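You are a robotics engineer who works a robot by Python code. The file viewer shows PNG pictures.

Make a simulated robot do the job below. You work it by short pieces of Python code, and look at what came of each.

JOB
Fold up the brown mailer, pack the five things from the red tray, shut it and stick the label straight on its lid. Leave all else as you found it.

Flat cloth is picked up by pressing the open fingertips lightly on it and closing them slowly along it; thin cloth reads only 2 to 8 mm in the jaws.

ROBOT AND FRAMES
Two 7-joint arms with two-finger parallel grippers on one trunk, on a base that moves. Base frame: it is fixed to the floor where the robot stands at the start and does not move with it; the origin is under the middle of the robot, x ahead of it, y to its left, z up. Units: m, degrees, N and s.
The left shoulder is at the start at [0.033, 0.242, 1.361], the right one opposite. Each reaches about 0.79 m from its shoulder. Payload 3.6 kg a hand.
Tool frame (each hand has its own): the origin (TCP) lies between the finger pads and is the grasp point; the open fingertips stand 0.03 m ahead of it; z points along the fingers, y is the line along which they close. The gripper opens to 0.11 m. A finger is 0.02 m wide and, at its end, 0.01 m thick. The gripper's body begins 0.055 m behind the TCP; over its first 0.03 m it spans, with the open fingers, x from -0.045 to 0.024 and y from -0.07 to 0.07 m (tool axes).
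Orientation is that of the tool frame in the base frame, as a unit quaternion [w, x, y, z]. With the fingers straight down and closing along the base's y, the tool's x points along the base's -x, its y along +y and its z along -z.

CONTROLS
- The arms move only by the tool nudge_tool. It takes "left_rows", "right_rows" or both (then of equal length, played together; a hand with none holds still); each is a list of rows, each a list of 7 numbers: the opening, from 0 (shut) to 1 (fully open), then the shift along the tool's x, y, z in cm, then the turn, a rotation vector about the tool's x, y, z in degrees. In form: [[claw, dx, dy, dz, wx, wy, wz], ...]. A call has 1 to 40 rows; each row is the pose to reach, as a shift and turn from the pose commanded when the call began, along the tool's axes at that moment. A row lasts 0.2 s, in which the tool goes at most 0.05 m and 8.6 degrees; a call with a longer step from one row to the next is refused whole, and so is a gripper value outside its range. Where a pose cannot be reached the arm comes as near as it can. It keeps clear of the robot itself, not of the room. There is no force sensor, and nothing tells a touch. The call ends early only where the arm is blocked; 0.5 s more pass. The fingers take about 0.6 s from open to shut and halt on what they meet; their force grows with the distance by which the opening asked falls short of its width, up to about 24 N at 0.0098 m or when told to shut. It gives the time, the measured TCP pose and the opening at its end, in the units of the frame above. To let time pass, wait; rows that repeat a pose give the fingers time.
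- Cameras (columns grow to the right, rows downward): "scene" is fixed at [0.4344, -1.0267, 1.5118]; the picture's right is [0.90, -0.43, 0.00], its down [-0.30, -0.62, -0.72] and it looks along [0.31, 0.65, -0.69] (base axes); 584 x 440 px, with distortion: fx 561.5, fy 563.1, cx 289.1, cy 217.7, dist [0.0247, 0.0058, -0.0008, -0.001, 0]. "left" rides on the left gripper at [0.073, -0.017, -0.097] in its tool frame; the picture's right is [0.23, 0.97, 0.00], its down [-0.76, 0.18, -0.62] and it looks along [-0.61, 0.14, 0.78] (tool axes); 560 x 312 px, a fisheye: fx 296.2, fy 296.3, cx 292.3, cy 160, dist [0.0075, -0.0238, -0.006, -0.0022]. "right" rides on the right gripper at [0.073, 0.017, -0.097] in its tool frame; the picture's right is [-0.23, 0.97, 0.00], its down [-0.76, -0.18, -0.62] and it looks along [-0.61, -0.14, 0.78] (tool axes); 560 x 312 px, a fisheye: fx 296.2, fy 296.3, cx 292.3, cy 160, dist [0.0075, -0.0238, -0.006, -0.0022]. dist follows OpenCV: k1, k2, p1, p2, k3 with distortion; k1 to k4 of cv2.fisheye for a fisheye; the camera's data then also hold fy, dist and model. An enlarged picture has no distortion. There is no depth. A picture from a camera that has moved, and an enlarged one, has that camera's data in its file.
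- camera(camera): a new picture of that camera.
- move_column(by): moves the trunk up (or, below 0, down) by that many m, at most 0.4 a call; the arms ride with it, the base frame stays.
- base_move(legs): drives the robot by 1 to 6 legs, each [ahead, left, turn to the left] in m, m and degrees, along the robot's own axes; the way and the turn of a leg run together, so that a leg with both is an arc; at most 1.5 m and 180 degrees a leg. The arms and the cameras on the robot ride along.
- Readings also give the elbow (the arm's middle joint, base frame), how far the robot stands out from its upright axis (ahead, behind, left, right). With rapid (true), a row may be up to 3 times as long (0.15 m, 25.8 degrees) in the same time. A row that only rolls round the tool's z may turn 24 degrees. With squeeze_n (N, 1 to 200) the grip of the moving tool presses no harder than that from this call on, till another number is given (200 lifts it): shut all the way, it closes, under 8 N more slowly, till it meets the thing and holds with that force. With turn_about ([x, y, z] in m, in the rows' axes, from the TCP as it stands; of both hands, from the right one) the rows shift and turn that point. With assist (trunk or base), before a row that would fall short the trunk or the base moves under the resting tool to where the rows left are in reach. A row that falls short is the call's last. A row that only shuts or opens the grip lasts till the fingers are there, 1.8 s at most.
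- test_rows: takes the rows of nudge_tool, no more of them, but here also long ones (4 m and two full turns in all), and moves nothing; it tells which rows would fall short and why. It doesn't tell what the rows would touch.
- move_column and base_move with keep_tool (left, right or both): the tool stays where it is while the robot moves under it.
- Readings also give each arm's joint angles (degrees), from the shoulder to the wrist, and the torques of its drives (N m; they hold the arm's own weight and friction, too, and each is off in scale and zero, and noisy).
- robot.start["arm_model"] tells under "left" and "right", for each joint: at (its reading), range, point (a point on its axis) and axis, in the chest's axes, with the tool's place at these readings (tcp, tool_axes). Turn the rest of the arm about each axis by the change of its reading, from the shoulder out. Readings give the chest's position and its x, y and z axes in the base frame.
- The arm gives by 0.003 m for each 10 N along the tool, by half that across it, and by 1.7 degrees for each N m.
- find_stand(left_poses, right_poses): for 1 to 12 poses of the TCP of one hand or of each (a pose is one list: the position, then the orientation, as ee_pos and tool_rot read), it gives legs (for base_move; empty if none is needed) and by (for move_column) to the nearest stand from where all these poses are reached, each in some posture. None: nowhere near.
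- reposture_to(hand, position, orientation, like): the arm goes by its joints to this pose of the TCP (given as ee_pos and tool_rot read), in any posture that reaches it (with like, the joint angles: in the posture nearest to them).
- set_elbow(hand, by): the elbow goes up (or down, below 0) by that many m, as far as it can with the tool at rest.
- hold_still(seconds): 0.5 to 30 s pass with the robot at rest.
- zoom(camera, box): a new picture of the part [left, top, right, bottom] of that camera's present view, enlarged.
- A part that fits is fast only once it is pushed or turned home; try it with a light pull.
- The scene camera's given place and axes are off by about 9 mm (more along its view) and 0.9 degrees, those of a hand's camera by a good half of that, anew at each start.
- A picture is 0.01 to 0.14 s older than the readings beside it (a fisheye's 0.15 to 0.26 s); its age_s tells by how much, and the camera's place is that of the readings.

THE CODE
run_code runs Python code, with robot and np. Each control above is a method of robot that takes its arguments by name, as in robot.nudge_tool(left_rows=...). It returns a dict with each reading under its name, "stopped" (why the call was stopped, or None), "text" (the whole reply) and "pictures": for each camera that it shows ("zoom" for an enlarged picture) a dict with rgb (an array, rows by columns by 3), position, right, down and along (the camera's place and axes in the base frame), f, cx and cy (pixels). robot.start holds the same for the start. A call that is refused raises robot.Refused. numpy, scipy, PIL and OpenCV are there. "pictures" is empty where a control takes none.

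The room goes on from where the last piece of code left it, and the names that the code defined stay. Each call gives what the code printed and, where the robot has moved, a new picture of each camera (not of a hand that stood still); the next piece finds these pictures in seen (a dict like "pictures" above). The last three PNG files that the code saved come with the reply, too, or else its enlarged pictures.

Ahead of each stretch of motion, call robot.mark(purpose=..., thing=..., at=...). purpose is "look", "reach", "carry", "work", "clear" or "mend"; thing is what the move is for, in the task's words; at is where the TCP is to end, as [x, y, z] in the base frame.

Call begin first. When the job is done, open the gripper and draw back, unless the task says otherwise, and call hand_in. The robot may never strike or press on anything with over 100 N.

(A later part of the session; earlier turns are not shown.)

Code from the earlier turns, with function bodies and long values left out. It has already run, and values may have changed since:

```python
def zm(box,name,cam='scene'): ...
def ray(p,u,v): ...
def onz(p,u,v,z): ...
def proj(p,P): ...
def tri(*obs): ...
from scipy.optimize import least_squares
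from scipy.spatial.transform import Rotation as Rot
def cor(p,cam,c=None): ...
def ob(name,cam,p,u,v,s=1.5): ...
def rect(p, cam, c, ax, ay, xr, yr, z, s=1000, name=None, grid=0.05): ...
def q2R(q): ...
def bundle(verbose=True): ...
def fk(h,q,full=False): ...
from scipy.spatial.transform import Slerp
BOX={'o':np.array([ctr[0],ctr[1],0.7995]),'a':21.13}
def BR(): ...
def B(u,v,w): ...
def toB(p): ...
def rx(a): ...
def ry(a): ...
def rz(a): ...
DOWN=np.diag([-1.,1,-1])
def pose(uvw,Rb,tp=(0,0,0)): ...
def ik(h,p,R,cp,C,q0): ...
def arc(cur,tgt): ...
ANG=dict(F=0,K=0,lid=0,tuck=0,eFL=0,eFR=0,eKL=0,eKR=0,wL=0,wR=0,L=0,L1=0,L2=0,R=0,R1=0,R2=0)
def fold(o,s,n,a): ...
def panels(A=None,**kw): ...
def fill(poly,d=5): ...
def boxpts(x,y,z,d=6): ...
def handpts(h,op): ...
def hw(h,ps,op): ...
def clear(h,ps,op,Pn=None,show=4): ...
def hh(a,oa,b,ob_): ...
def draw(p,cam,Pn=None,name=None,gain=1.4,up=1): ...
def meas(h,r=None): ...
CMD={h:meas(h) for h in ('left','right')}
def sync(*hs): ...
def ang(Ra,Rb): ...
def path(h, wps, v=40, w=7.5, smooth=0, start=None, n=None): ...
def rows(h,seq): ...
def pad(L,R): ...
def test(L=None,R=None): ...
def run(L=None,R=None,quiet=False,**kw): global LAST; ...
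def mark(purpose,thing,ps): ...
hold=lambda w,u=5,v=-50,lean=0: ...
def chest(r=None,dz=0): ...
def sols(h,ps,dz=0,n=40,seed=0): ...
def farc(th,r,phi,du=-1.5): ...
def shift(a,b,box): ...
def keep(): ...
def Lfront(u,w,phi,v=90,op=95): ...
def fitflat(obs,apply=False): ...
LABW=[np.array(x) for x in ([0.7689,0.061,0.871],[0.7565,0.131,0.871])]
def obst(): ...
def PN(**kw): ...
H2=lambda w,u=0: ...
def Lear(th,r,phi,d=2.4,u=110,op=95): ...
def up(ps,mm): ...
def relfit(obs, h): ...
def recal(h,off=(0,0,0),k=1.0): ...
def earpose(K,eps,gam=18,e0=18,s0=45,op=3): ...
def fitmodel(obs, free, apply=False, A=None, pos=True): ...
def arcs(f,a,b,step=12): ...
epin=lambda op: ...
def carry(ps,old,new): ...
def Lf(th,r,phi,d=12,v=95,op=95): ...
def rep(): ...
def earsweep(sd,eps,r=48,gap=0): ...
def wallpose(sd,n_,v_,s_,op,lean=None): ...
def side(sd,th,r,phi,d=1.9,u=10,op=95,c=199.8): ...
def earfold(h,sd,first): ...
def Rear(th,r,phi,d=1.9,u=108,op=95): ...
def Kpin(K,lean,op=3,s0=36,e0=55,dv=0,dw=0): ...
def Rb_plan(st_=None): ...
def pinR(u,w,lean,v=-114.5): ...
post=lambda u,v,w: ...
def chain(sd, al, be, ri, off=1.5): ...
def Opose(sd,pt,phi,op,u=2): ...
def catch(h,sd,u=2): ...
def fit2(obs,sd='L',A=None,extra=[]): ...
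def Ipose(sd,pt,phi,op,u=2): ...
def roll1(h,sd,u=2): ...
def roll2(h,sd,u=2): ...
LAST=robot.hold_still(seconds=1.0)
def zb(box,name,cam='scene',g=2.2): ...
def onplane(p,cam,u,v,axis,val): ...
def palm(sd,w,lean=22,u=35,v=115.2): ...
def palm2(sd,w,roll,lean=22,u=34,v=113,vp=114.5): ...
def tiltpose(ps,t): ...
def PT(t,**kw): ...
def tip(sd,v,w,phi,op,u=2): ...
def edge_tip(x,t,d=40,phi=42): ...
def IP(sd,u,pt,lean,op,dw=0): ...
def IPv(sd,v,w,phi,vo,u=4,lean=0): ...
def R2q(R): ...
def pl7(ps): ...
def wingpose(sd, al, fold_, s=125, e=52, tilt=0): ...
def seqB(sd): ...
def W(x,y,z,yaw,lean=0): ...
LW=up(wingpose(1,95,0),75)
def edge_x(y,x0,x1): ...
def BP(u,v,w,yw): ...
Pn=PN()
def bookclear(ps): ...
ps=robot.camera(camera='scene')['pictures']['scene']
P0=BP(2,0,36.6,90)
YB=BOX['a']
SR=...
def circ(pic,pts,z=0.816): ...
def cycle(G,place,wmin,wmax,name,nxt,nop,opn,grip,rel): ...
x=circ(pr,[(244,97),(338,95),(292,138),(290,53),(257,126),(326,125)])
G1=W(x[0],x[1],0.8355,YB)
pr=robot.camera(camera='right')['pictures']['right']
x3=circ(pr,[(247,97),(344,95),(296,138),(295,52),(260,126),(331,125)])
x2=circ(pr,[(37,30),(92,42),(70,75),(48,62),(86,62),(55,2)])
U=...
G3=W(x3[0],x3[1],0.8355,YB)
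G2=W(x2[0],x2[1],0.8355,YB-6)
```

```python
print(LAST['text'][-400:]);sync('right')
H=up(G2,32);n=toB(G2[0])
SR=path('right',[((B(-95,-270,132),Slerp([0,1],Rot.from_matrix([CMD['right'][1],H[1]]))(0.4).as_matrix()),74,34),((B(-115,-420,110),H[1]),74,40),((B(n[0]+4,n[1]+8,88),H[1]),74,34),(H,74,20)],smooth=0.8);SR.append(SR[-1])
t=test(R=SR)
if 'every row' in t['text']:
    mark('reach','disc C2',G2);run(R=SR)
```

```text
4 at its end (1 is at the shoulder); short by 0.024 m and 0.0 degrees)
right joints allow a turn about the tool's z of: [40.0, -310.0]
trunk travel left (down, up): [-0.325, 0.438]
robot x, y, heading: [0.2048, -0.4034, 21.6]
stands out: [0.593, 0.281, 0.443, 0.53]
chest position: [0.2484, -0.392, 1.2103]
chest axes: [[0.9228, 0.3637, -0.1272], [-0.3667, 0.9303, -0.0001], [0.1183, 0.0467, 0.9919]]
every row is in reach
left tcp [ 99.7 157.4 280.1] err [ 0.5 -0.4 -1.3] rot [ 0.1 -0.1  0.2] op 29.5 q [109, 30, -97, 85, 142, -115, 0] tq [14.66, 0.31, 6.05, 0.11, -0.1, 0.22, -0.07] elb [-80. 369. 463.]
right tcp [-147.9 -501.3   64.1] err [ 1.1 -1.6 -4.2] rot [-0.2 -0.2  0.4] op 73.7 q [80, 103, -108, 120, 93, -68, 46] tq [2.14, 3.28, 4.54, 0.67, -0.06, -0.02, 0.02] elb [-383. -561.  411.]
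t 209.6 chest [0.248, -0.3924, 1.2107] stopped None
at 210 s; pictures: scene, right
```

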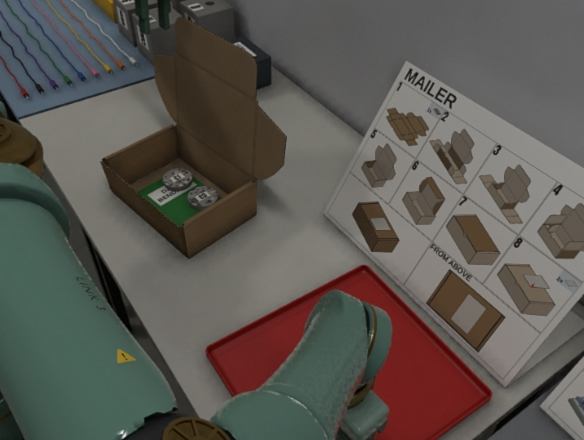

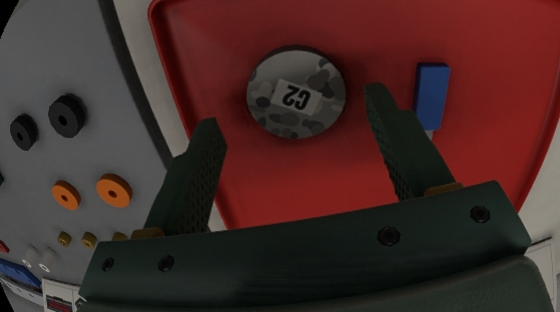

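```python
sync('right')
def cycle(G,place,wmin,wmax,name,nxt,nop,opn,grip,rel):
    g=toB(G[0]);p=toB(place[0])
    mid=lambda f:Slerp([0,1],Rot.from_matrix([G[1],place[1]]))(f).as_matrix()
    S0_=path('right',[(G,opn,14)]);S0_+=[(*G,grip),(*G,grip)]
    SR=path('right',[(up(G,30),grip,16),((B(g[0]*0.75+p[0]*0.25,g[1]+60,108),mid(0.2)),grip,34),((B(min(p[0],10)-15,-175,146),mid(0.8)),grip,40),((B(p[0],p[1]-15,140),place[1]),grip,40),(up(place,55),grip,26),(up(place,8),grip,20),(place,grip,6)],smooth=0.9,start=S0_[-1])
    SR+=[(*place,grip),(*place,rel),(*place,rel)]
    cl=min(clear('right',s[:2],rel,Pn,1)[0] for s in SR[4:-6]);print('clear',cl,hh(LW,30,place,rel));assert cl[0]>8
    S2=[]
    if nxt is not None:
        H=up(nxt[1],32);n=toB(nxt[1][0]);mid=lambda f:Slerp([0,1],Rot.from_matrix([place[1],H[1]]))(f).as_matrix()
        S2=path('right',[(up(place,25),rel,16),((B(p[0],p[1]-4,120),place[1]),rel,28),((B(min(p[0],10),min(p[1]-40,-70),142),mid(0.1)),rel,36),((B(-45,-190,140),mid(0.4)),nop,40),((B(n[0]+15,n[1]+35,105),H[1]),nop,40),(H,nop,24)],smooth=0.9,start=SR[-1]);S2.append(S2[-1])
        cl=min(clear('right',s[:2],s[2],Pn,1)[0] for s in S2[2:]);print('clear',cl);assert cl[0]>8
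    assert 'every row' in test(R=S0_+SR+S2)['text']
    mark('reach',name,G);run(R=S0_,quiet=True);o=LAST['right_opening']*1000;print('grip',o,meas('right')[0]-G[0])
    assert wmin<o<wmax and not LAST['stopped']
    mark('carry',name,place);run(R=SR,quiet=True);print('placed',toB(meas('right')[0]).round(1),LAST['right_opening'],LAST['stopped'])
    if S2 and not LAST['stopped']: mark('reach',nxt[0],nxt[1]);run(R=S2)
pr=robot.camera(camera='right')['pictures']['right'];c=cor(pr,'right')
x2=circ(pr,[(247,96),(346,95),(296,139),(296,50),(260,126),(333,125)]);print(x2)
G2=W(x2[0],x2[1],0.8355,YB-6)
print('rim in tool',[((onz(c,u,v,0.815)-G2[0])@G2[1]*1000).round(0) for u,v in ((178,80),(196,140))])
Ub=np.array([onz(c,u,v,0.813) for u,v in ((421,65),(449,66),(441,131))]);print(Ub)
a=np.array([B(*q) for q in U]);print(a)
uc=(Ub[0]+Ub[1])/2;ut=(a[0]+a[1])/2;d=(ut-uc)[:2];yu=np.degrees(np.arctan2(d[1],d[0]));print(yu,np.linalg.norm(d))
cu=uc[:2]+d*0.45
GU=W(cu[0],cu[1],0.8345,yu)
cycle(G2,BP(-24,9,45.2,0),50,58,'disc C2',('USB stick',GU),42,72,46.,66.)
z=zb([130,0,310,180],'b.png','left',2.0)
```

```text
[ 0.6237 -0.7718  0.0277]
rim in tool [array([ 27., -62.,  21.]), array([-14., -68.,  21.])]
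[[ 0.6001 -0.7025  0.813 ]
 [ 0.5983 -0.6842  0.813 ]
 [ 0.6434 -0.6762  0.813 ]]
[[ 0.6584 -0.6939  0.81  ]
 [ 0.6571 -0.6811  0.81  ]
 [ 0.6452 -0.7001  0.813 ]
 [ 0.6429 -0.6798  0.813 ]
 [ 0.6086 -0.7034  0.813 ]
 [ 0.6092 -0.6826  0.813 ]]
5.706368447182825 0.058856710704961096
clear (30.4, 'f-', 'R1') 105.7
clear (28.0, 'f-', 'R')
every row is in reach
grip 54.0 [-0.0016  0.0003  0.0026]
placed [-22.1   9.3  48.8] 0.0658 None
left tcp [ 99.9 157.5 280. ] err [ 0.7 -0.2 -1.4] rot [ 0.1 -0.1  0.2] op 29.5 q [109, 30, -97, 85, 142, -115, 0] tq [14.45, 0.06, 6.03, -0.41, -0.01, 0.09, -0.12] elb [-81. 366. 464.]
right tcp [-121.1 -423.    70.8] err [-1.1 -0.2  3.5] rot [0. 0. 0.] op 42.7 q [77, 93, -103, 128, 89, -74, 76] tq [4.37, 3.13, 4.6, 1.29, 0.02, -0.13, 0.02] elb [-329. -567.  402.]
t 220.3 chest [0.2482, -0.3937, 1.2112] stopped None
at 220 s; pictures: scene, right, b.png
```

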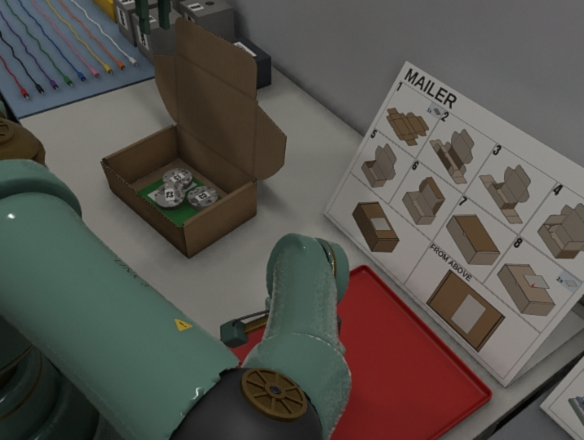

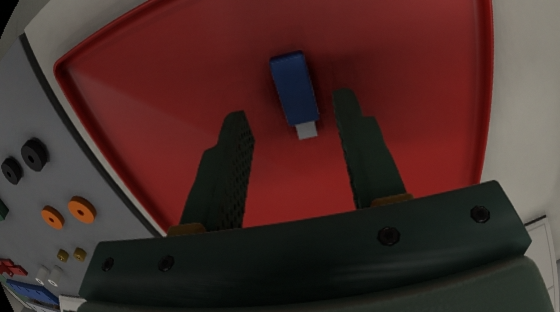

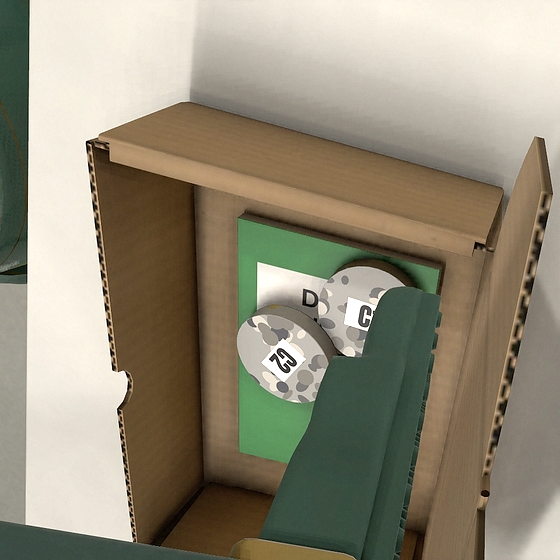

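```python
recal('right',k=0.85)
pr=robot.camera(camera='right')['pictures']['right'];c=cor(pr,'right')
Ub=np.array([onz(c,u,v,0.812) for u,v in ((272,59),(304,54),(286,125),(320,119))]);print(Ub)
d=(Ub[2]+Ub[3]-Ub[0]-Ub[1])[:2]/2;yu=np.degrees(np.arctan2(d[1],d[0]));cu=Ub.mean(0)[:2]+d*0.08;print(yu,cu,GU[0])
GU=W(cu[0],cu[1],0.8345,yu)
PU=BP(-26,-56,43.8,yu-YB)
cycle(GU,PU,15,23,'USB stick',None,0,40,12.,29.)
z=zb([200,20,400,200],'b.png','right',2.5)
```

```text
[[ 0.6015 -0.6993  0.812 ]
 [ 0.6011 -0.6813  0.812 ]
 [ 0.6458 -0.698   0.812 ]
 [ 0.6443 -0.6764  0.812 ]]
4.092168401680418 [ 0.6267 -0.6885] [ 0.6255 -0.6907  0.8345]
clear (21.1, 'f-', 'R1') 155.4
every row is in reach
grip 19.2 [0.0008 0.0011 0.0005]
placed [-23.8 -53.8  44.7] 0.0289 None
at 227 s; pictures: scene, right, b.png
```

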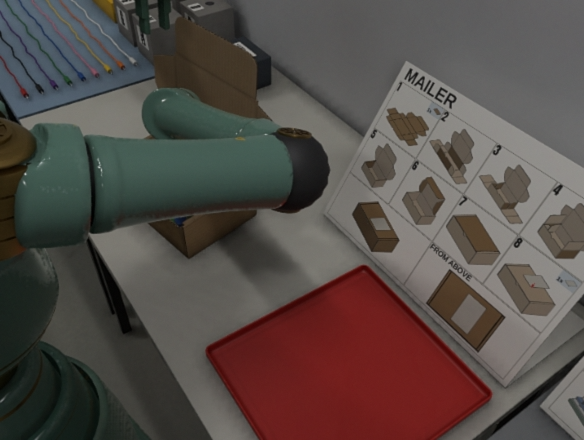

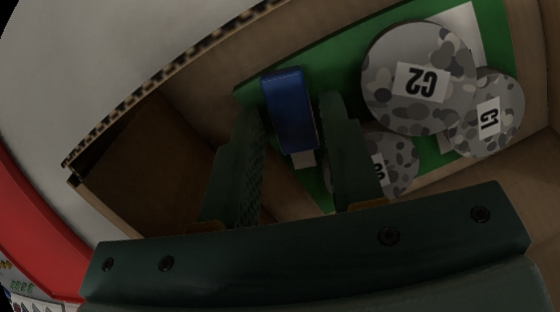

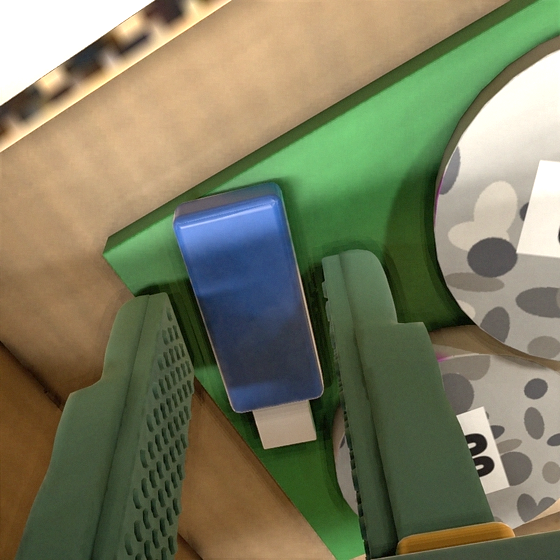

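```python
z=zb([340,0,540,200],'b.png','right',2.2)
recal('right',k=0.6)
RW=up(wingpose(-1,95,0),75)
SR=path('right',[(up(PU,25),29,16),(BP(-24,-62,125,-12),30,28),(BP(5,-140,232,38),30,32),(RW,30,30)],smooth=0.8);SR.append(SR[-1])
print([clear('right',s[:2],s[2],Pn,1)[0] for s in SR]);assert 'every row' in test(R=SR)['text']
mark('reach','right wing of the lid',wingpose(-1,95,0));run(R=SR)
pr=robot.camera(camera='right')['pictures']['right'];draw(pr,'right',PN(),'a.png',1.8,2)
zs=zm([130,0,330,220],'c.png');draw(zs,'scene',PN(),'c.png',1.6)
```

```text
[(23.9, 'f-', 'R1'), (22.1, 'f-', 'R1'), (23.1, 'f-', 'R1'), (24.2, 'f-', 'R1'), (34.0, 'f-', 'R1'), (48.1, 'f-', 'R1'), (58.6, 'body', 'lid'), (55.8, 'body', 'tuck'), (54.1, 'body', 'tuck'), (53.4, 'body', 'tuck'), (50.1, 'body', 'tuck'), (43.0, 'body', 'tuck'), (36.1, 'body', 'tuck'), (27.8, 'f-', 'wR'), (23.3, 'f-', 'wR'), (25.7, 'f-', 'wR'), (31.6, 'f-', 'wR'), (39.4, 'f-', 'wR'), (39.4, 'f-', 'wR')]
every row is in reach
left tcp [100.1 157.4 279.9] err [ 0.8 -0.3 -1.5] rot [ 0.1 -0.1  0.2] op 29.5 q [109, 30, -97, 85, 142, -115, 0] tq [14.36, 0.37, 6.24, -0.27, -0.08, 0.18, -0.1] elb [-80. 370. 463.]
right tcp [  93.7 -161.9  277.8] err [-1.7 -2.4 -0.2] rot [ 0.4 -0.1 -0.2] op 28.9 q [96, 32, -78, 90, 141, -131, 18] tq [15.3, -0.3, 6.05, 0.43, 0.06, -0.01, 0.05] elb [ -62. -387.  408.]
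t 231.3 chest [0.2488, -0.3916, 1.2096] stopped None
at 231 s; pictures: scene, right, b.png, a.png, c.png
```

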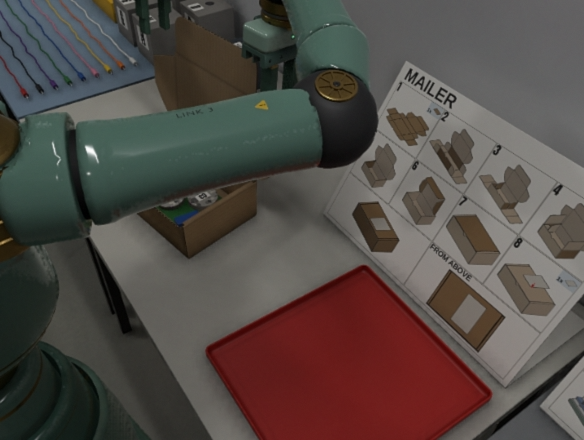

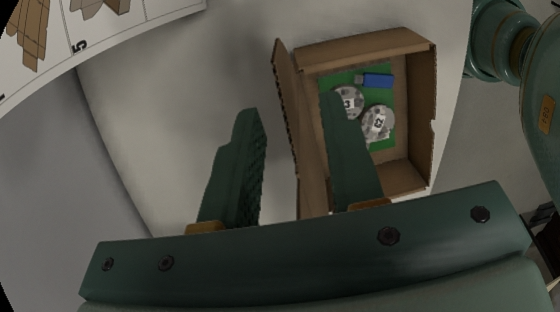

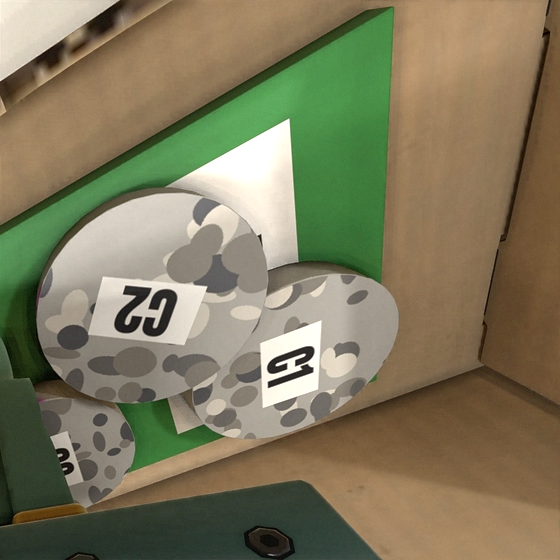

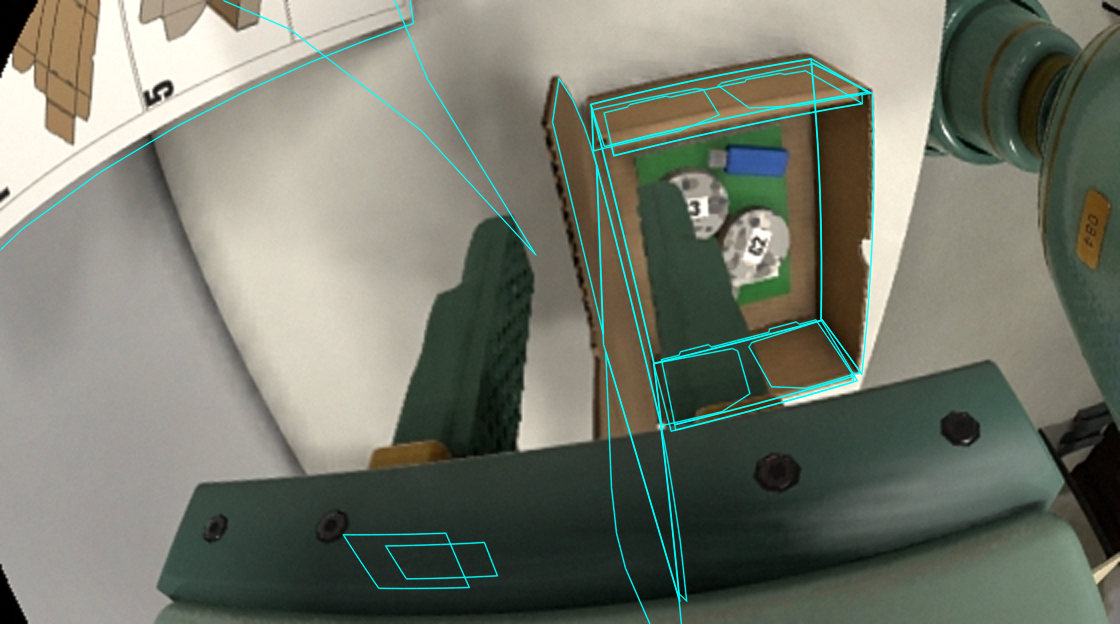

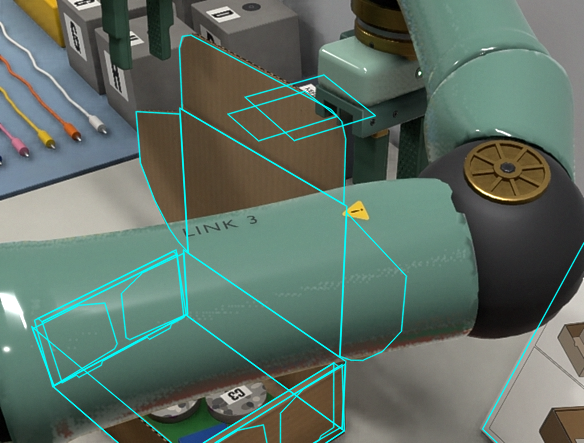

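```python
zR=zb([260,15,450,205],'a.png','right',1.8)
zL=zb([135,5,325,195],'b.png','left',2.0)
zc=zb([315,55,405,155],'c.png','right',1.8)
```

```text
at 231 s; pictures: a.png, b.png, c.png
```

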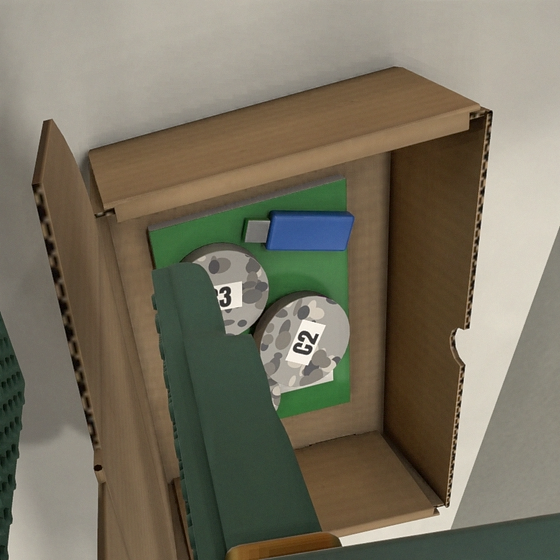

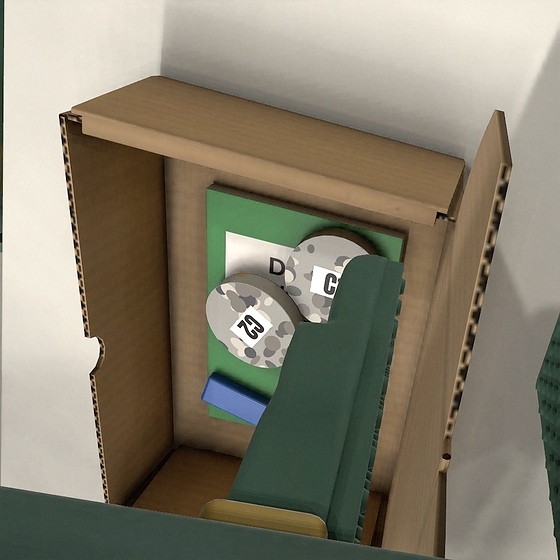

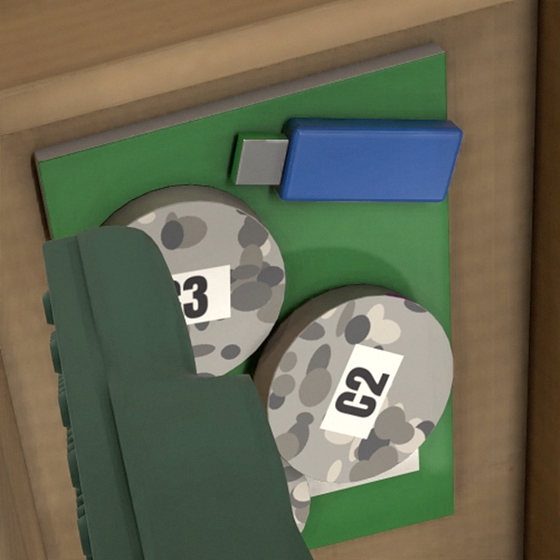

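```python
obsR=[('wR',4,zR,'right',49,120),('wR',5,zR,'right',37,184),('wR',6,zR,'right',98,462),('F',2,zR,'right',488,113),('F',1,zR,'right',448,504),('R',0,zR,'right',91,151),('R',3,zR,'right',397,69),('R',2,zR,'right',480,109)]
obsL=[('wL',4,zL,'left',499,110),('wL',5,zL,'left',508,166),('wL',6,zL,'left',446,452),('F',1,zL,'left',63,116),('L',0,zL,'left',463,161),('L',3,zL,'left',158,77),('L',2,zL,'left',73,111)]
fitmodel(obsR,['F','K','wR']);fitmodel(obsL,['F','K','wL']);fitmodel(obsR+obsL,['F','K','wL','wR','lid'])
for nm,z_,cam,sd,pts in (('R',zR,'right',-1,((49,120),(37,184),(98,462))),('L',zL,'left',1,((499,110),(508,166),(446,452)))):
    print(nm,[onplane(z_,cam,*p,1,sd*v).round(1) for p,v in zip(pts,(176.5,176.5,108))])
print(panels()['wL'][4:].round(1))
```

```text
shift [ 0.24 -1.55  0.2 ] {'F': 87.1, 'K': 84.3, 'wR': 1.4} res mm [-0.4 -0.5 -0.  -1.2 -0.7 -3.2 -1.1 -0.3  1.3  0.9 -0.2  3.   0.4  0.2  0.5  0.6]
shift [-1.64  0.43 -1.06] {'F': 86.3, 'K': 84.5, 'wL': 1.3} res mm [ 0.4  0.3 -0.3 -0.8  0.6 -2.3  0.3 -1.   0.7  2.7 -0.3  0.1 -1.1  0.7]
shift [ 0.18 -0.48 -0.12] {'F': 86.4, 'K': 85.1, 'wL': 0.4, 'wR': 0.1, 'lid': -1.3} res mm [-0.1  0.1 -0.1 -0.6  0.2 -3.   0.7  1.   1.6  1.9  0.7  3.5  1.2  1.9  1.2  2.3  0.3 -0.6  0.2 -1.5  1.3 -2.8  0.7  2.1  0.6  2.2 -0.4  2.9 -1.   3.6]
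R [array([  90.9, -176.5,  141.4]), array([  96.6, -176.5,  195.7]), array([ 100. , -108. ,  224.1])]
L [array([ 91.1, 176.5, 150. ]), array([ 96.9, 176.5, 203.4]), array([ 99. , 108. , 226.2])]
[[ 90.1 176.5 144.3]
 [ 94.7 176.5 196.1]
 [ 96.9 107.5 220. ]]
at 231 s; pictures: none, as the robot has not moved
```

```python
sync()
ANG.update(K=84.5,F=86.4,lid=-0.2);HG=np.array([84.9,0,78.5]);A0=95.7
wp_=lambda sd,al,fo,s=125: wingpose(sd,al,fo,s=s,e=55)
def Bpath(h,sd):
    S1=path(h,[(wp_(sd,A0,0,165),30,20),(wp_(sd,A0,0),26,16)],smooth=0.5)
    S1+=[(*S1[-1][:2],0.),(*S1[-1][:2],0.)]
    S2=[];AA=[]
    for fo in np.linspace(0,94,14)[1:]: S2.append((*wp_(sd,A0,fo),0.));AA.append((A0,fo))
    for al in np.linspace(A0,44,11)[1:]: S2.append((*wp_(sd,al,94),0.));AA.append((al,94))
    return S1,S2,AA
L1,L2,AA=Bpath('left',1);R1,R2,_=Bpath('right',-1);print(len(L1),len(R1))
test(L1+L2,R1+R2)
def PL(al,fo=90,tk=0): return PN(lid=180-84.5-al,wL=fo,wR=fo,tuck=tk)
for i in range(0,len(L2),2):
    P_=PL(*AA[i]);P_.pop('wL');P_.pop('wR')
    print(np.round(AA[i]),clear('left',L2[i][:2],3,P_,2),hh(L2[i][:2],3,R2[i][:2],3))
```

```text
7 7
every row is in reach
[96.  7.] [(13.1, 'body', 'tuck'), (39.4, 'body', 'lid')] 224.2
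[96. 22.] [(12.7, 'body', 'tuck'), (39.4, 'body', 'lid')] 207.7
[96. 36.] [(12.1, 'body', 'tuck'), (39.4, 'body', 'lid')] 189.9
[96. 51.] [(11.4, 'body', 'tuck'), (39.4, 'body', 'lid')] 161.6
[96. 65.] [(10.5, 'body', 'tuck'), (39.4, 'body', 'lid')] 132.3
[96. 80.] [(9.5, 'body', 'tuck'), (39.4, 'body', 'lid')] 108.3
[96. 94.] [(6.2, 'body', 'tuck'), (38.8, 'body', 'lid')] 84.3
[85. 94.] [(6.2, 'body', 'tuck'), (38.8, 'body', 'lid')] 84.3
[75. 94.] [(6.2, 'body', 'tuck'), (38.8, 'body', 'lid')] 84.3
[65. 94.] [(6.2, 'body', 'tuck'), (38.8, 'body', 'lid')] 84.3
[54. 94.] [(6.2, 'body', 'tuck'), (35.6, 'f+', 'L1')] 84.3
[44. 94.] [(6.2, 'body', 'tuck'), (15.5, 'f+', 'L1')] 84.3
at 231 s; pictures: scene
```

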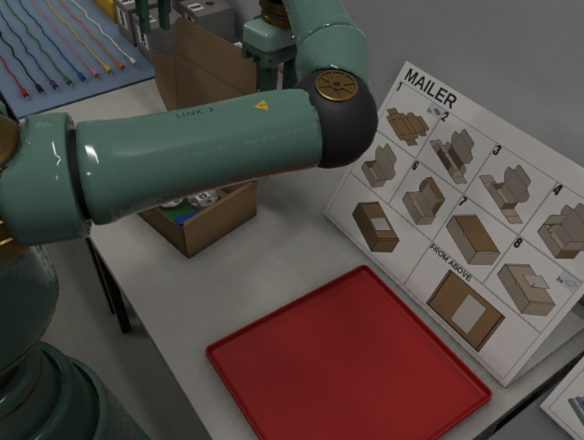

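```python
LL,TL=150.,69.5
def lidpt(al,s,e=0,v=0):
    a=np.radians(al);return HG+np.array([-s*np.cos(a)-e*np.sin(a),v,s*np.sin(a)-e*np.cos(a)])
def edgept(al,tk,v=0,r=None):
    r=TL if r is None else r;t=np.radians(tk);return lidpt(al,LL+r*np.cos(t),r*np.sin(t),v)
def holdlid(al,s=70,v=30,lean=-15,gap=0): return pose(lidpt(al,s,-1.4-gap,v),ry(-lean)@DOWN,(9,0,30))
def push(pt,lean,x=0): return pose(pt,ry(-lean)@DOWN,(x,0,30))
AE=44
def Lover():
    return [(wp_(1,AE,94),24,20),(wp_(1,AE,94,165),24,20),(pose(lidpt(AE,168,52,176),ry(-40)@DOWN),24,28),(pose((-25,182,215),ry(-14)@DOWN),30,32),(holdlid(AE,72,95,-8,45),50,32),(holdlid(AE,70,34,-15,12),60,26),(holdlid(AE,70,30,-15,0.5),60,7)]
def Rover():
    return [(wp_(-1,AE,94),24,20),(wp_(-1,AE,94,180),24,22),(push(lidpt(AE,228,48,-70),36),40,26),(push(lidpt(AE,238,12,-35),32),64,24),(push(lidpt(AE,230,0,-25),32),70,12)]
SLo=path('left',Lover(),smooth=0.6,start=L2[-1]);SRo=path('right',Rover(),smooth=0.6,start=R2[-1])
stroke=[(44,0),(44,15),(44,30),(44,45),(44,60),(44,75),(42,90),(35,101),(28,107),(24,110)]
SRs=[(*push(edgept(al,tk,-25),32),70.) for al,tk in stroke];SLs=[(*holdlid(al),60.) for al,tk in stroke]
P_=PL(44)
print(len(SLo),[clear('left',s[:2],s[2],P_,1)[0] for s in SLo[2:]],min(hh(s[:2],s[2],R2[-1][:2],3) for s in SLo))
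print(len(SRo),[clear('right',s[:2],s[2],P_,1)[0] for s in SRo[2:]],min(hh(SLo[-1][:2],60,s[:2],s[2]) for s in SRo))
print([hh(a[:2],60,b[:2],70) for a,b in zip(SLs,SRs)],[edgept(*x).round(0)[[0,2]].tolist() for x in stroke])
LA=L1[-1:]+L2[3::4]+L2[-1:]+SLo[1::2]+SLo[-1:];RA=R1[-1:]+R2[3::4]+R2[-1:];RA+=[RA[-1]]*(len(LA)-len(RA))
RA+=SRo[1::2]+SRo[-1:];LA+=[LA[-1]]*(len(RA)-len(LA));RA+=SRs[::2]+SRs[-1:];LA+=SLs[::2]+SLs[-1:];print(len(LA))
t=test(LA,RA)
```

```text
18 [(7.5, 'body', 'tuck'), (10.3, 'f-', 'wL'), (22.5, 'body', 'tuck'), (18.9, 'body', 'tuck'), (20.4, 'body', 'tuck'), (26.5, 'body', 'tuck'), (36.4, 'body', 'tuck'), (27.9, 'f-', 'lid'), (18.1, 'f-', 'lid'), (28.0, 'f-', 'lid'), (38.6, 'f-', 'lid'), (37.6, 'f+', 'lid'), (25.8, 'f+', 'lid'), (14.4, 'f+', 'lid'), (6.4, 'f-', 'lid'), (-0.0, 'f-', 'lid')] 84.3
11 [(13.7, 'body', 'tuck'), (31.8, 'body', 'tuck'), (36.6, 'f+', 'tuck'), (35.9, 'f+', 'tuck'), (34.5, 'f+', 'tuck'), (24.4, 'f+', 'tuck'), (15.2, 'f-', 'tuck'), (11.8, 'f+', 'tuck'), (8.8, 'f+', 'tuck')] 53.8
[50.4, 67.3, 81.9, 81.1, 76.6, 71.5, 68.1, 68.1, 66.5, 64.7] [[-73.0, 231.0], [-84.0, 216.0], [-90.0, 200.0], [-92.0, 181.0], [-90.0, 164.0], [-83.0, 147.0], [-73.0, 127.0], [-66.0, 101.0], [-61.0, 81.0], [-57.0, 70.0]]
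29
left hand would fall short: row 9, 10, 11 (row 9: joint 4, 7 at its end (1 is at the shoulder); short by 0.038 m and 3.0 degrees; another posture of the arm reaches the last pose; with assist the robot looks for a place from which the rows are in reach)
right hand would fall short: row 18, 19, 20, 21, 22, 23, 24, 25, 26, 27, 28, 29 (row 18: the arm would meet the robot's body; short by 0.009 m and 0.0 degrees; another posture of the arm reaches the last pose; with assist the robot looks for a place from which the rows are in reach)
at 231 s; pictures: scene
```

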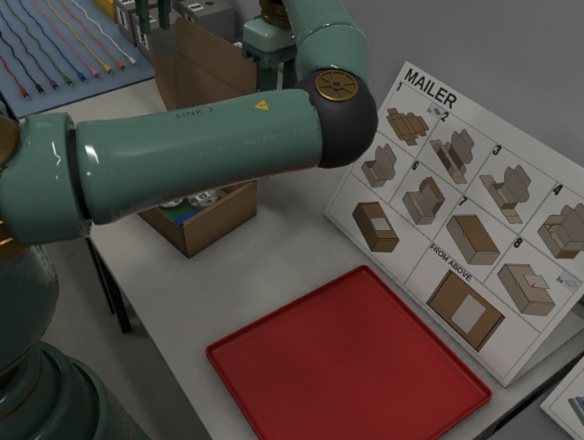

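```python
hd=np.array([np.cos(np.radians(21.6)),np.sin(np.radians(21.6)),0])
def sh(S,d,dz=0): return [(p+hd*d-np.array([0,0,dz]),R,o) for p,R,o in S]
for d in (0.08,0.11,0.14):
    print(d);test(sh(LA,d),sh(RA,d))
print(LABW)
```

```text
0.08
every row is in reach
0.11
left hand would fall short: row 15 (row 15: the arm is stretched; short by 0.011 m and 1.0 degrees; another posture of the arm reaches the last pose; with assist the robot looks for a place from which the rows are in reach)
0.14
left hand would fall short: row 1, 2, 14, 15, 16, 17, 18, 19, 20, 21, 22, 23, 24, 25, 26, 27, 28, 29 (row 1: the arm is stretched; short by 0.015 m and 0.0 degrees; the last pose is in reach with the trunk moved by -0.05 m; with assist the robot looks for a place from which the rows are in reach)
right hand would fall short: row 1 (row 1: the arm is stretched; short by 0.007 m and 0.0 degrees; another posture of the arm reaches the last pose; with assist the robot looks for a place from which the rows are in reach)
[array([0.7689, 0.061 , 0.871 ]), array([0.7565, 0.131 , 0.871 ])]
at 231 s; pictures: scene
```

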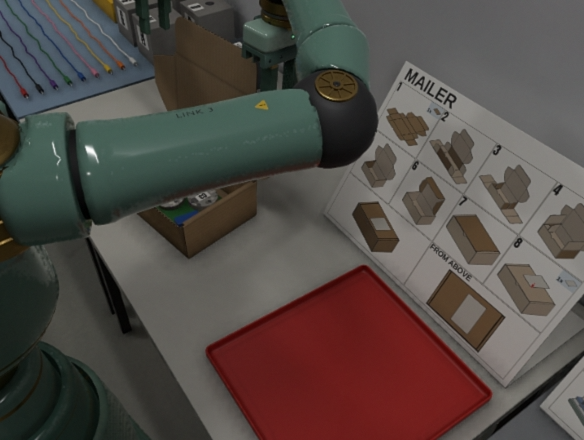

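```python
for d in (0.055,0.07,0.095):
    print(d);test(sh(LA,d),sh(RA,d))
def labpose(p,yaw,pitch,roll): return np.array(p,float),rz(yaw)@ry(-(90-pitch))@rz(roll)@DOWN
for roll in (90,-90):
    g=labpose((0.752,0.094,0.871),10,6,roll)
    pl_=(B(-45,0,135),labpose((0,0,0),BOX['a'],30,roll)[1])
    S=[(*holdlid(0,lean=0),30.),(*up(holdlid(0,lean=0),80),30.),(*labpose((0.62,0.03,0.98),14,45,roll/2),30.),(*labpose((0.69,0.08,0.89),10,10,roll),30.),(*g,30.),(*up(g,40),0.),(*labpose((0.64,0.0,0.97),14,20,roll),0.),(*pl_,0.)]
    print(roll,(g[1][:,0]).round(2));test(L=sh(S,0.08))
```

```text
0.055
every row is in reach
0.07
every row is in reach
0.095
every row is in reach
90 [ 0.17 -0.98 -0.  ]
left hand would fall short: row 5 (row 5: the arm is stretched; short by 0.01 m and 1.0 degrees; another posture of the arm reaches the last pose; with assist the robot looks for a place from which the rows are in reach)
-90 [-0.17  0.98 -0.  ]
left hand would fall short: row 5 (row 5: the arm is stretched; short by 0.01 m and 1.0 degrees; another posture of the arm reaches the last pose; with assist the robot looks for a place from which the rows are in reach)
at 231 s; pictures: scene
```

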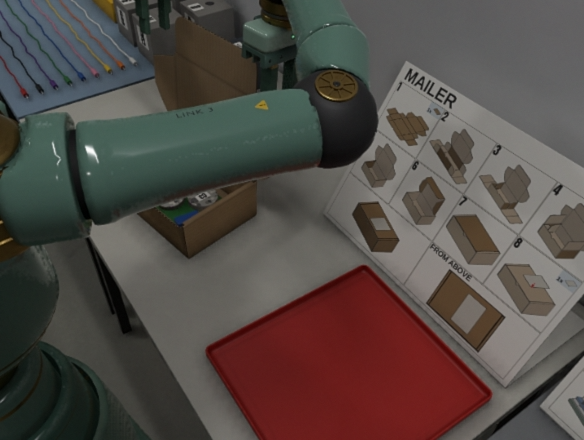

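```python
mark('reach','wings of the lid',wp_(1,A0,0))
LAST=robot.base_move(legs=[[-0.068,0,0]],keep_tool='both');rep();print(LAST['robot x, y, heading']);sync()
zR=zb([260,15,450,205],'a.png','right',1.8)
zL=zb([135,5,325,195],'b.png','left',2.0)
```

```text
left tcp [ 99.  156.9 280.3] err [-1.1 -0.6  0.4] rot [-0.1  0.1  0. ] op 29.5 q [106, 20, -95, 60, 142, -120, -11] tq [16.59, 1.2, 4.88, 0.34, -0.08, 0.17, -0.08] elb [-127.  312.  452.]
right tcp [  91.7 -161.6  276.1] err [-2.   0.3 -1.7] rot [-0.1  0.1 -0.1] op 28.9 q [95, 22, -74, 67, 136, -135, 6] tq [17.47, 0.32, 5.36, 0.76, 0.06, -0.09, 0.02] elb [-114. -341.  404.]
t 233.5 chest [0.1846, -0.4179, 1.2127] stopped None
[0.1478, -0.436, 21.6]
at 233 s; pictures: scene, a.png, b.png
```

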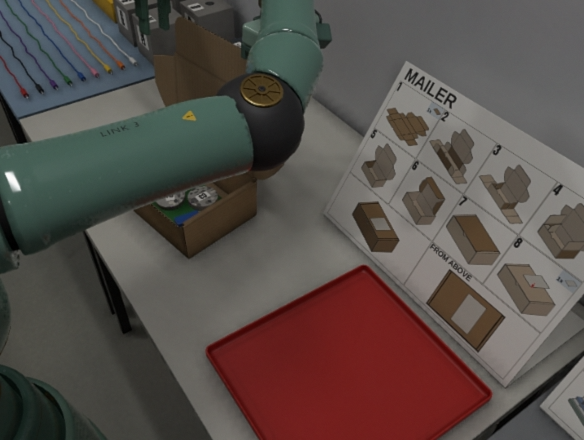

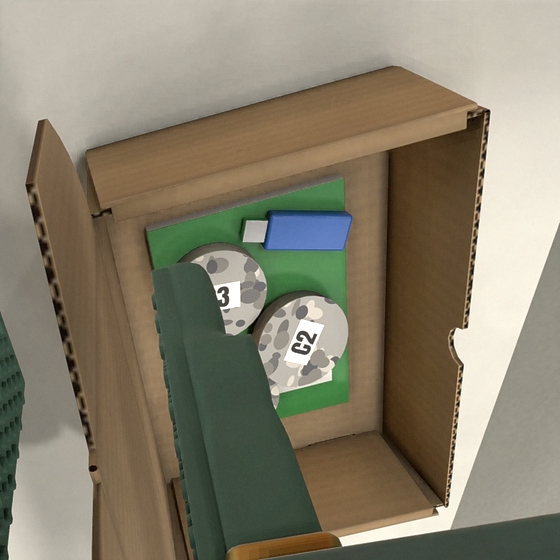

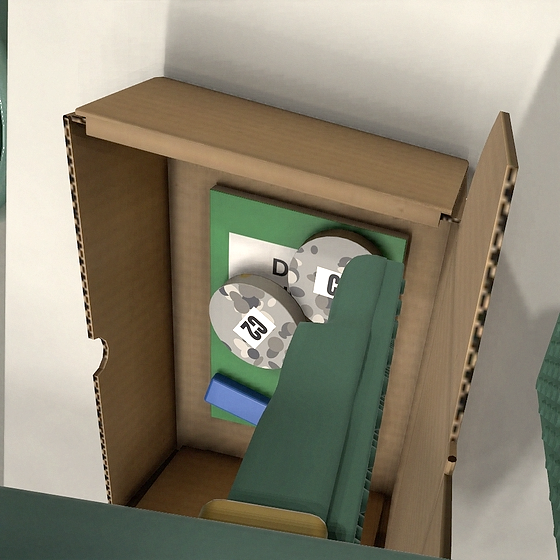

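```python
L1,L2,AA=Bpath('left',1);R1,R2,_=Bpath('right',-1)
n=max(len(L1),len(R1))-2
L1=path('left',[(wp_(1,A0,0,165),30,20),(wp_(1,A0,0),26,16)],smooth=0.5,n=6);R1=path('right',[(wp_(-1,A0,0,165),30,20),(wp_(-1,A0,0),26,16)],smooth=0.5,n=6)
L1.append(L1[-1]);R1.append(R1[-1])
assert 'every row' in test(L1+L2,R1+R2)['text']
mark('reach','wings of the lid',L1[-1]);run(L1,R1)
pr=robot.camera(camera='right')['pictures']['right'];draw(pr,'right',PL(A0,0),'a.png',1.8,2)
pl=robot.camera(camera='left')['pictures']['left'];draw(pl,'left',PL(A0,0),'b.png',1.8,2)
```

```text
every row is in reach
left tcp [ 98.2 162.2 201.7] err [ 0.9 -0.3 -1.2] rot [ 0.2 -0.1 -0.1] op 26.8 q [97, 21, -94, 62, 131, -111, -15] tq [16.55, 0.68, 5.07, 0.77, -0.01, 0.08, -0.12] elb [-126.  323.  410.]
right tcp [  97.2 -165.   203.1] err [-0.1 -2.5  0.2] rot [-0.1 -0.  -0.1] op 26.4 q [86, 21, -71, 65, 124, -128, -1] tq [18.39, 0.51, 5.06, 1.35, 0.1, -0.07, -0.07] elb [-116. -337.  358.]
t 235.6 chest [0.1844, -0.418, 1.2127] stopped None
at 236 s; pictures: scene, right, left, a.png, b.png
```

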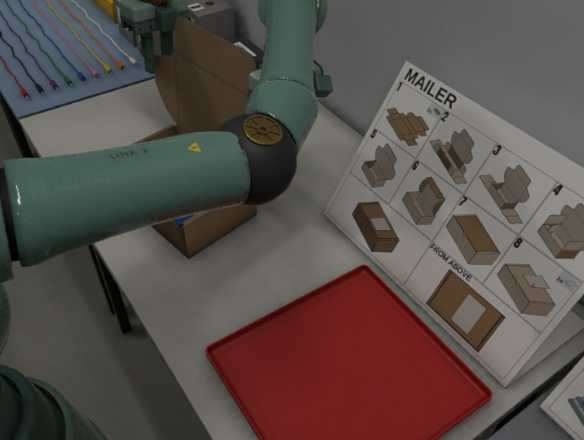

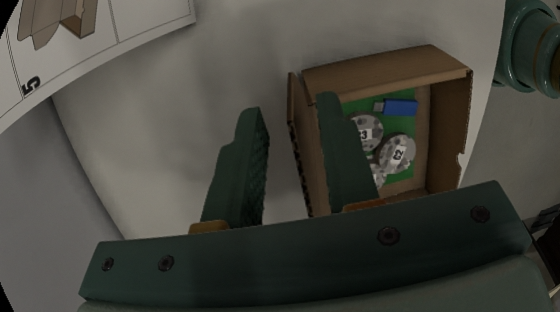

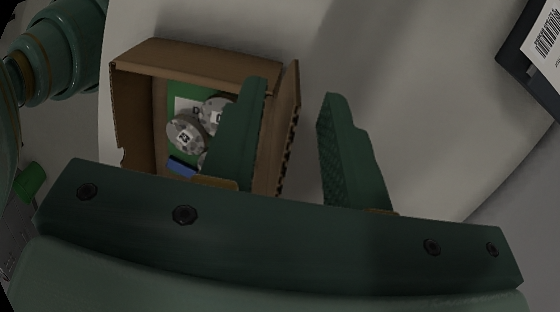

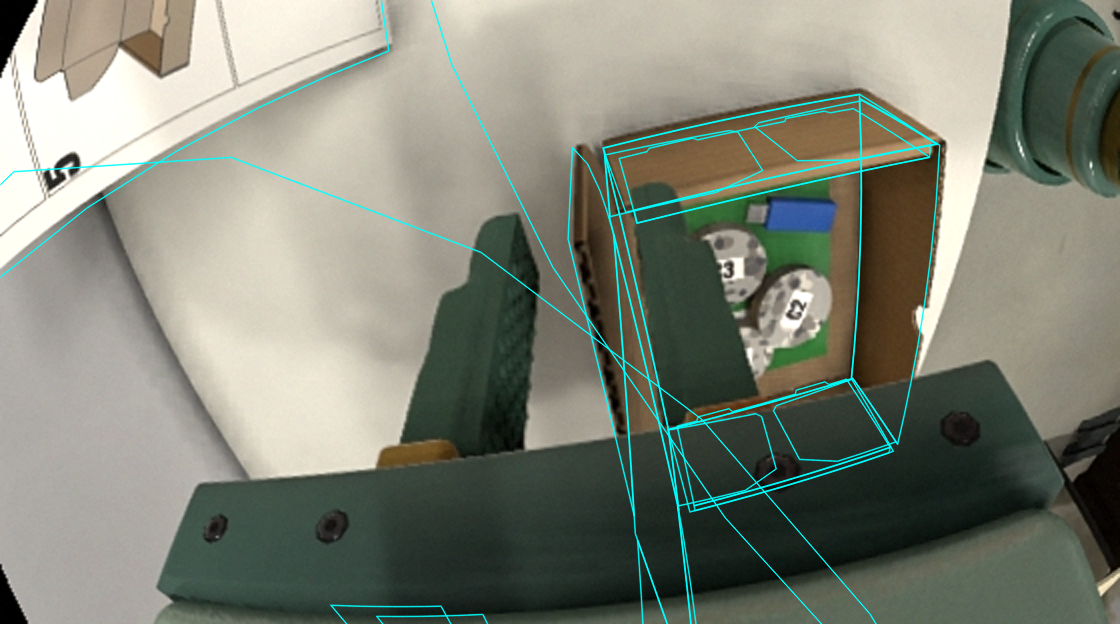

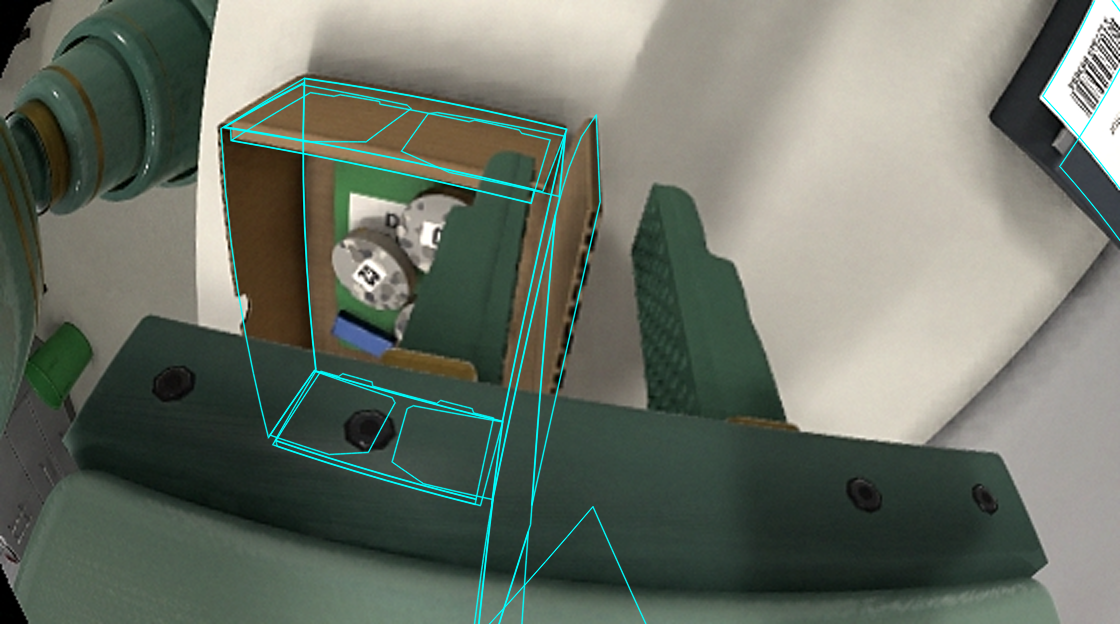

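```python
recal('right',k=0.6);recal('left',k=0.5)
SL=[(*wp_(1,A0,0),12.),(*wp_(1,A0,0),0.),(*wp_(1,A0,0),0.)]+L2[:13]+[L2[12]]
SR=[(*wp_(-1,A0,0),12.),(*wp_(-1,A0,0),0.),(*wp_(-1,A0,0),0.)]+R2[:13]+[R2[12]]
mark('work','wings of the lid: fold in',SL[-1]);run(SL,SR,squeeze_n=200)
pr=robot.camera(camera='right')['pictures']['right'];draw(pr,'right',PL(A0,94),'a.png',2.2,2)
pl=robot.camera(camera='left')['pictures']['left'];draw(pl,'left',PL(A0,94),'b.png',2.2,2)
```

```text
left tcp [ 42.  105.1 208.7] err [-0.8  1.5  0.4] rot [ 0.1 -0.2 -0.2] op 2.3 q [111, 19, -114, 79, 139, -92, 83] tq [14.5, 1.28, 4.8, -0.81, -0.03, 0.2, 0.01] elb [-129.  313.  472.]
right tcp [  43.5 -101.8  209.8] err [0.7 1.9 1.5] rot [-0.   0.2  0.1] op 2.1 q [98, 21, -93, 79, 131, -110, 98] tq [16.0, 0.56, 6.13, -0.46, -0.2, 0.06, 0.15] elb [-111. -334.  412.]
t 239.1 chest [0.1841, -0.4181, 1.2127] stopped None
at 239 s; pictures: scene, right, left, a.png, b.png
```

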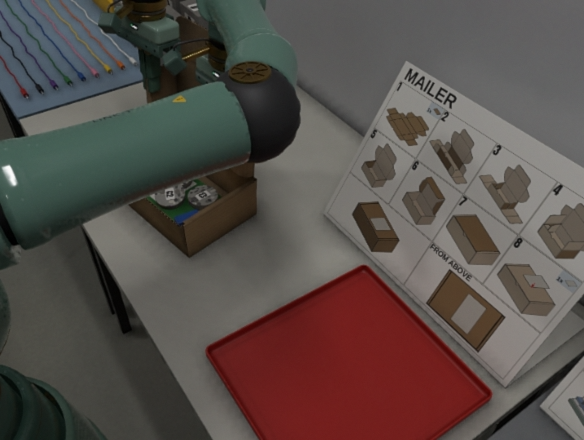

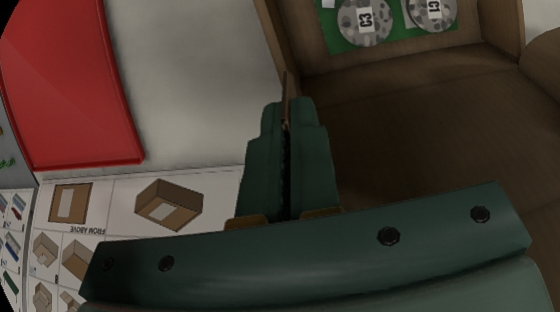

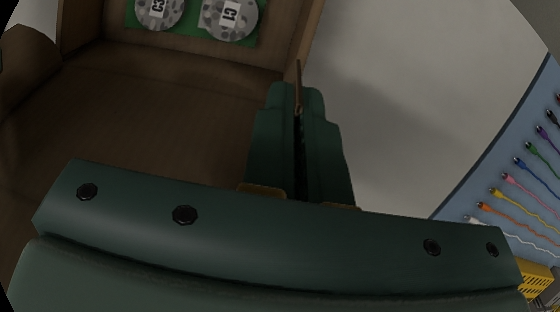

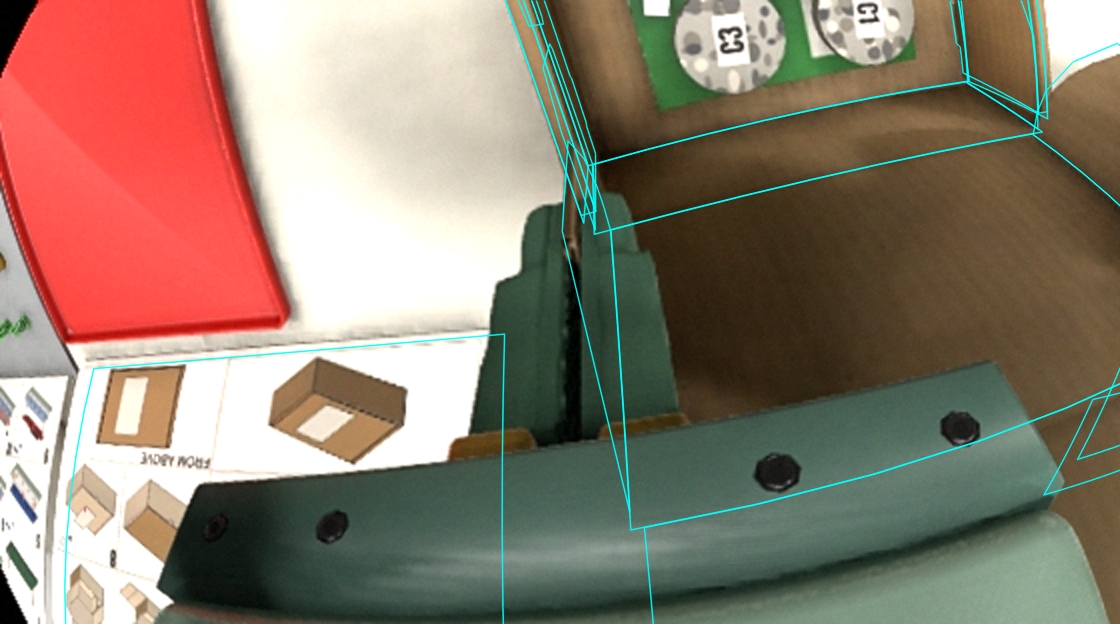

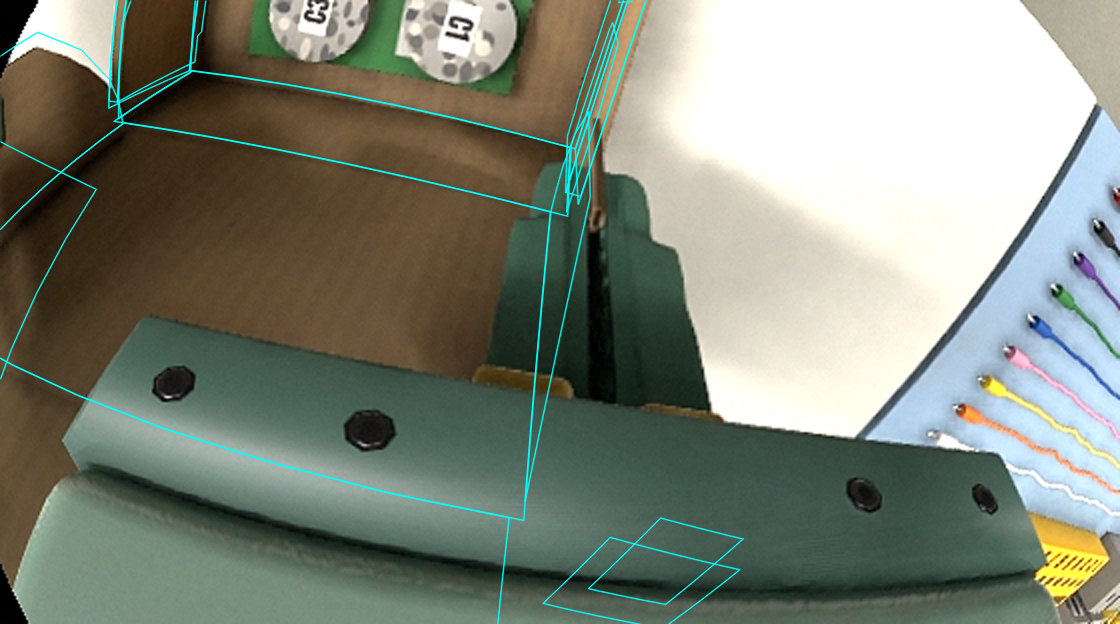

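```python
SL=L2[13:]+[L2[-1]];SR=R2[13:]+[R2[-1]]
mark('work','lid of the mailer: lower with the wings inside',SL[-1]);run(SL,SR)
pr=robot.camera(camera='right')['pictures']['right'];draw(pr,'right',PL(44,94),'a.png',2.6,2)
pl=robot.camera(camera='left')['pictures']['left'];draw(pl,'left',PL(44,94),'b.png',2.6,2)
zs=zm([80,60,300,280],'c.png');draw(zs,'scene',PL(44,94),'c.png',1.6)
```

```text
left tcp [-43.6 103.  126.2] err [-0.4 -0.6  0.3] rot [ 0.  -0.4  0.3] op 2.3 q [98, 26, -125, 128, 53, -100, 155] tq [9.62, -0.09, 4.28, 3.07, -0.64, 0.02, -0.07] elb [-138.  352.  396.]
right tcp [ -42.8 -103.7  126.5] err [ 0.4 -0.1  0.6] rot [ 0.1 -0.1  0. ] op 2.1 q [85, 29, -110, 128, 56, -111, 150] tq [11.91, -0.42, 5.35, 1.82, -0.51, -0.44, 0.01] elb [-137. -377.  340.]
t 241.7 chest [0.183, -0.4155, 1.212] stopped None
at 242 s; pictures: scene, right, left, a.png, b.png, c.png
```

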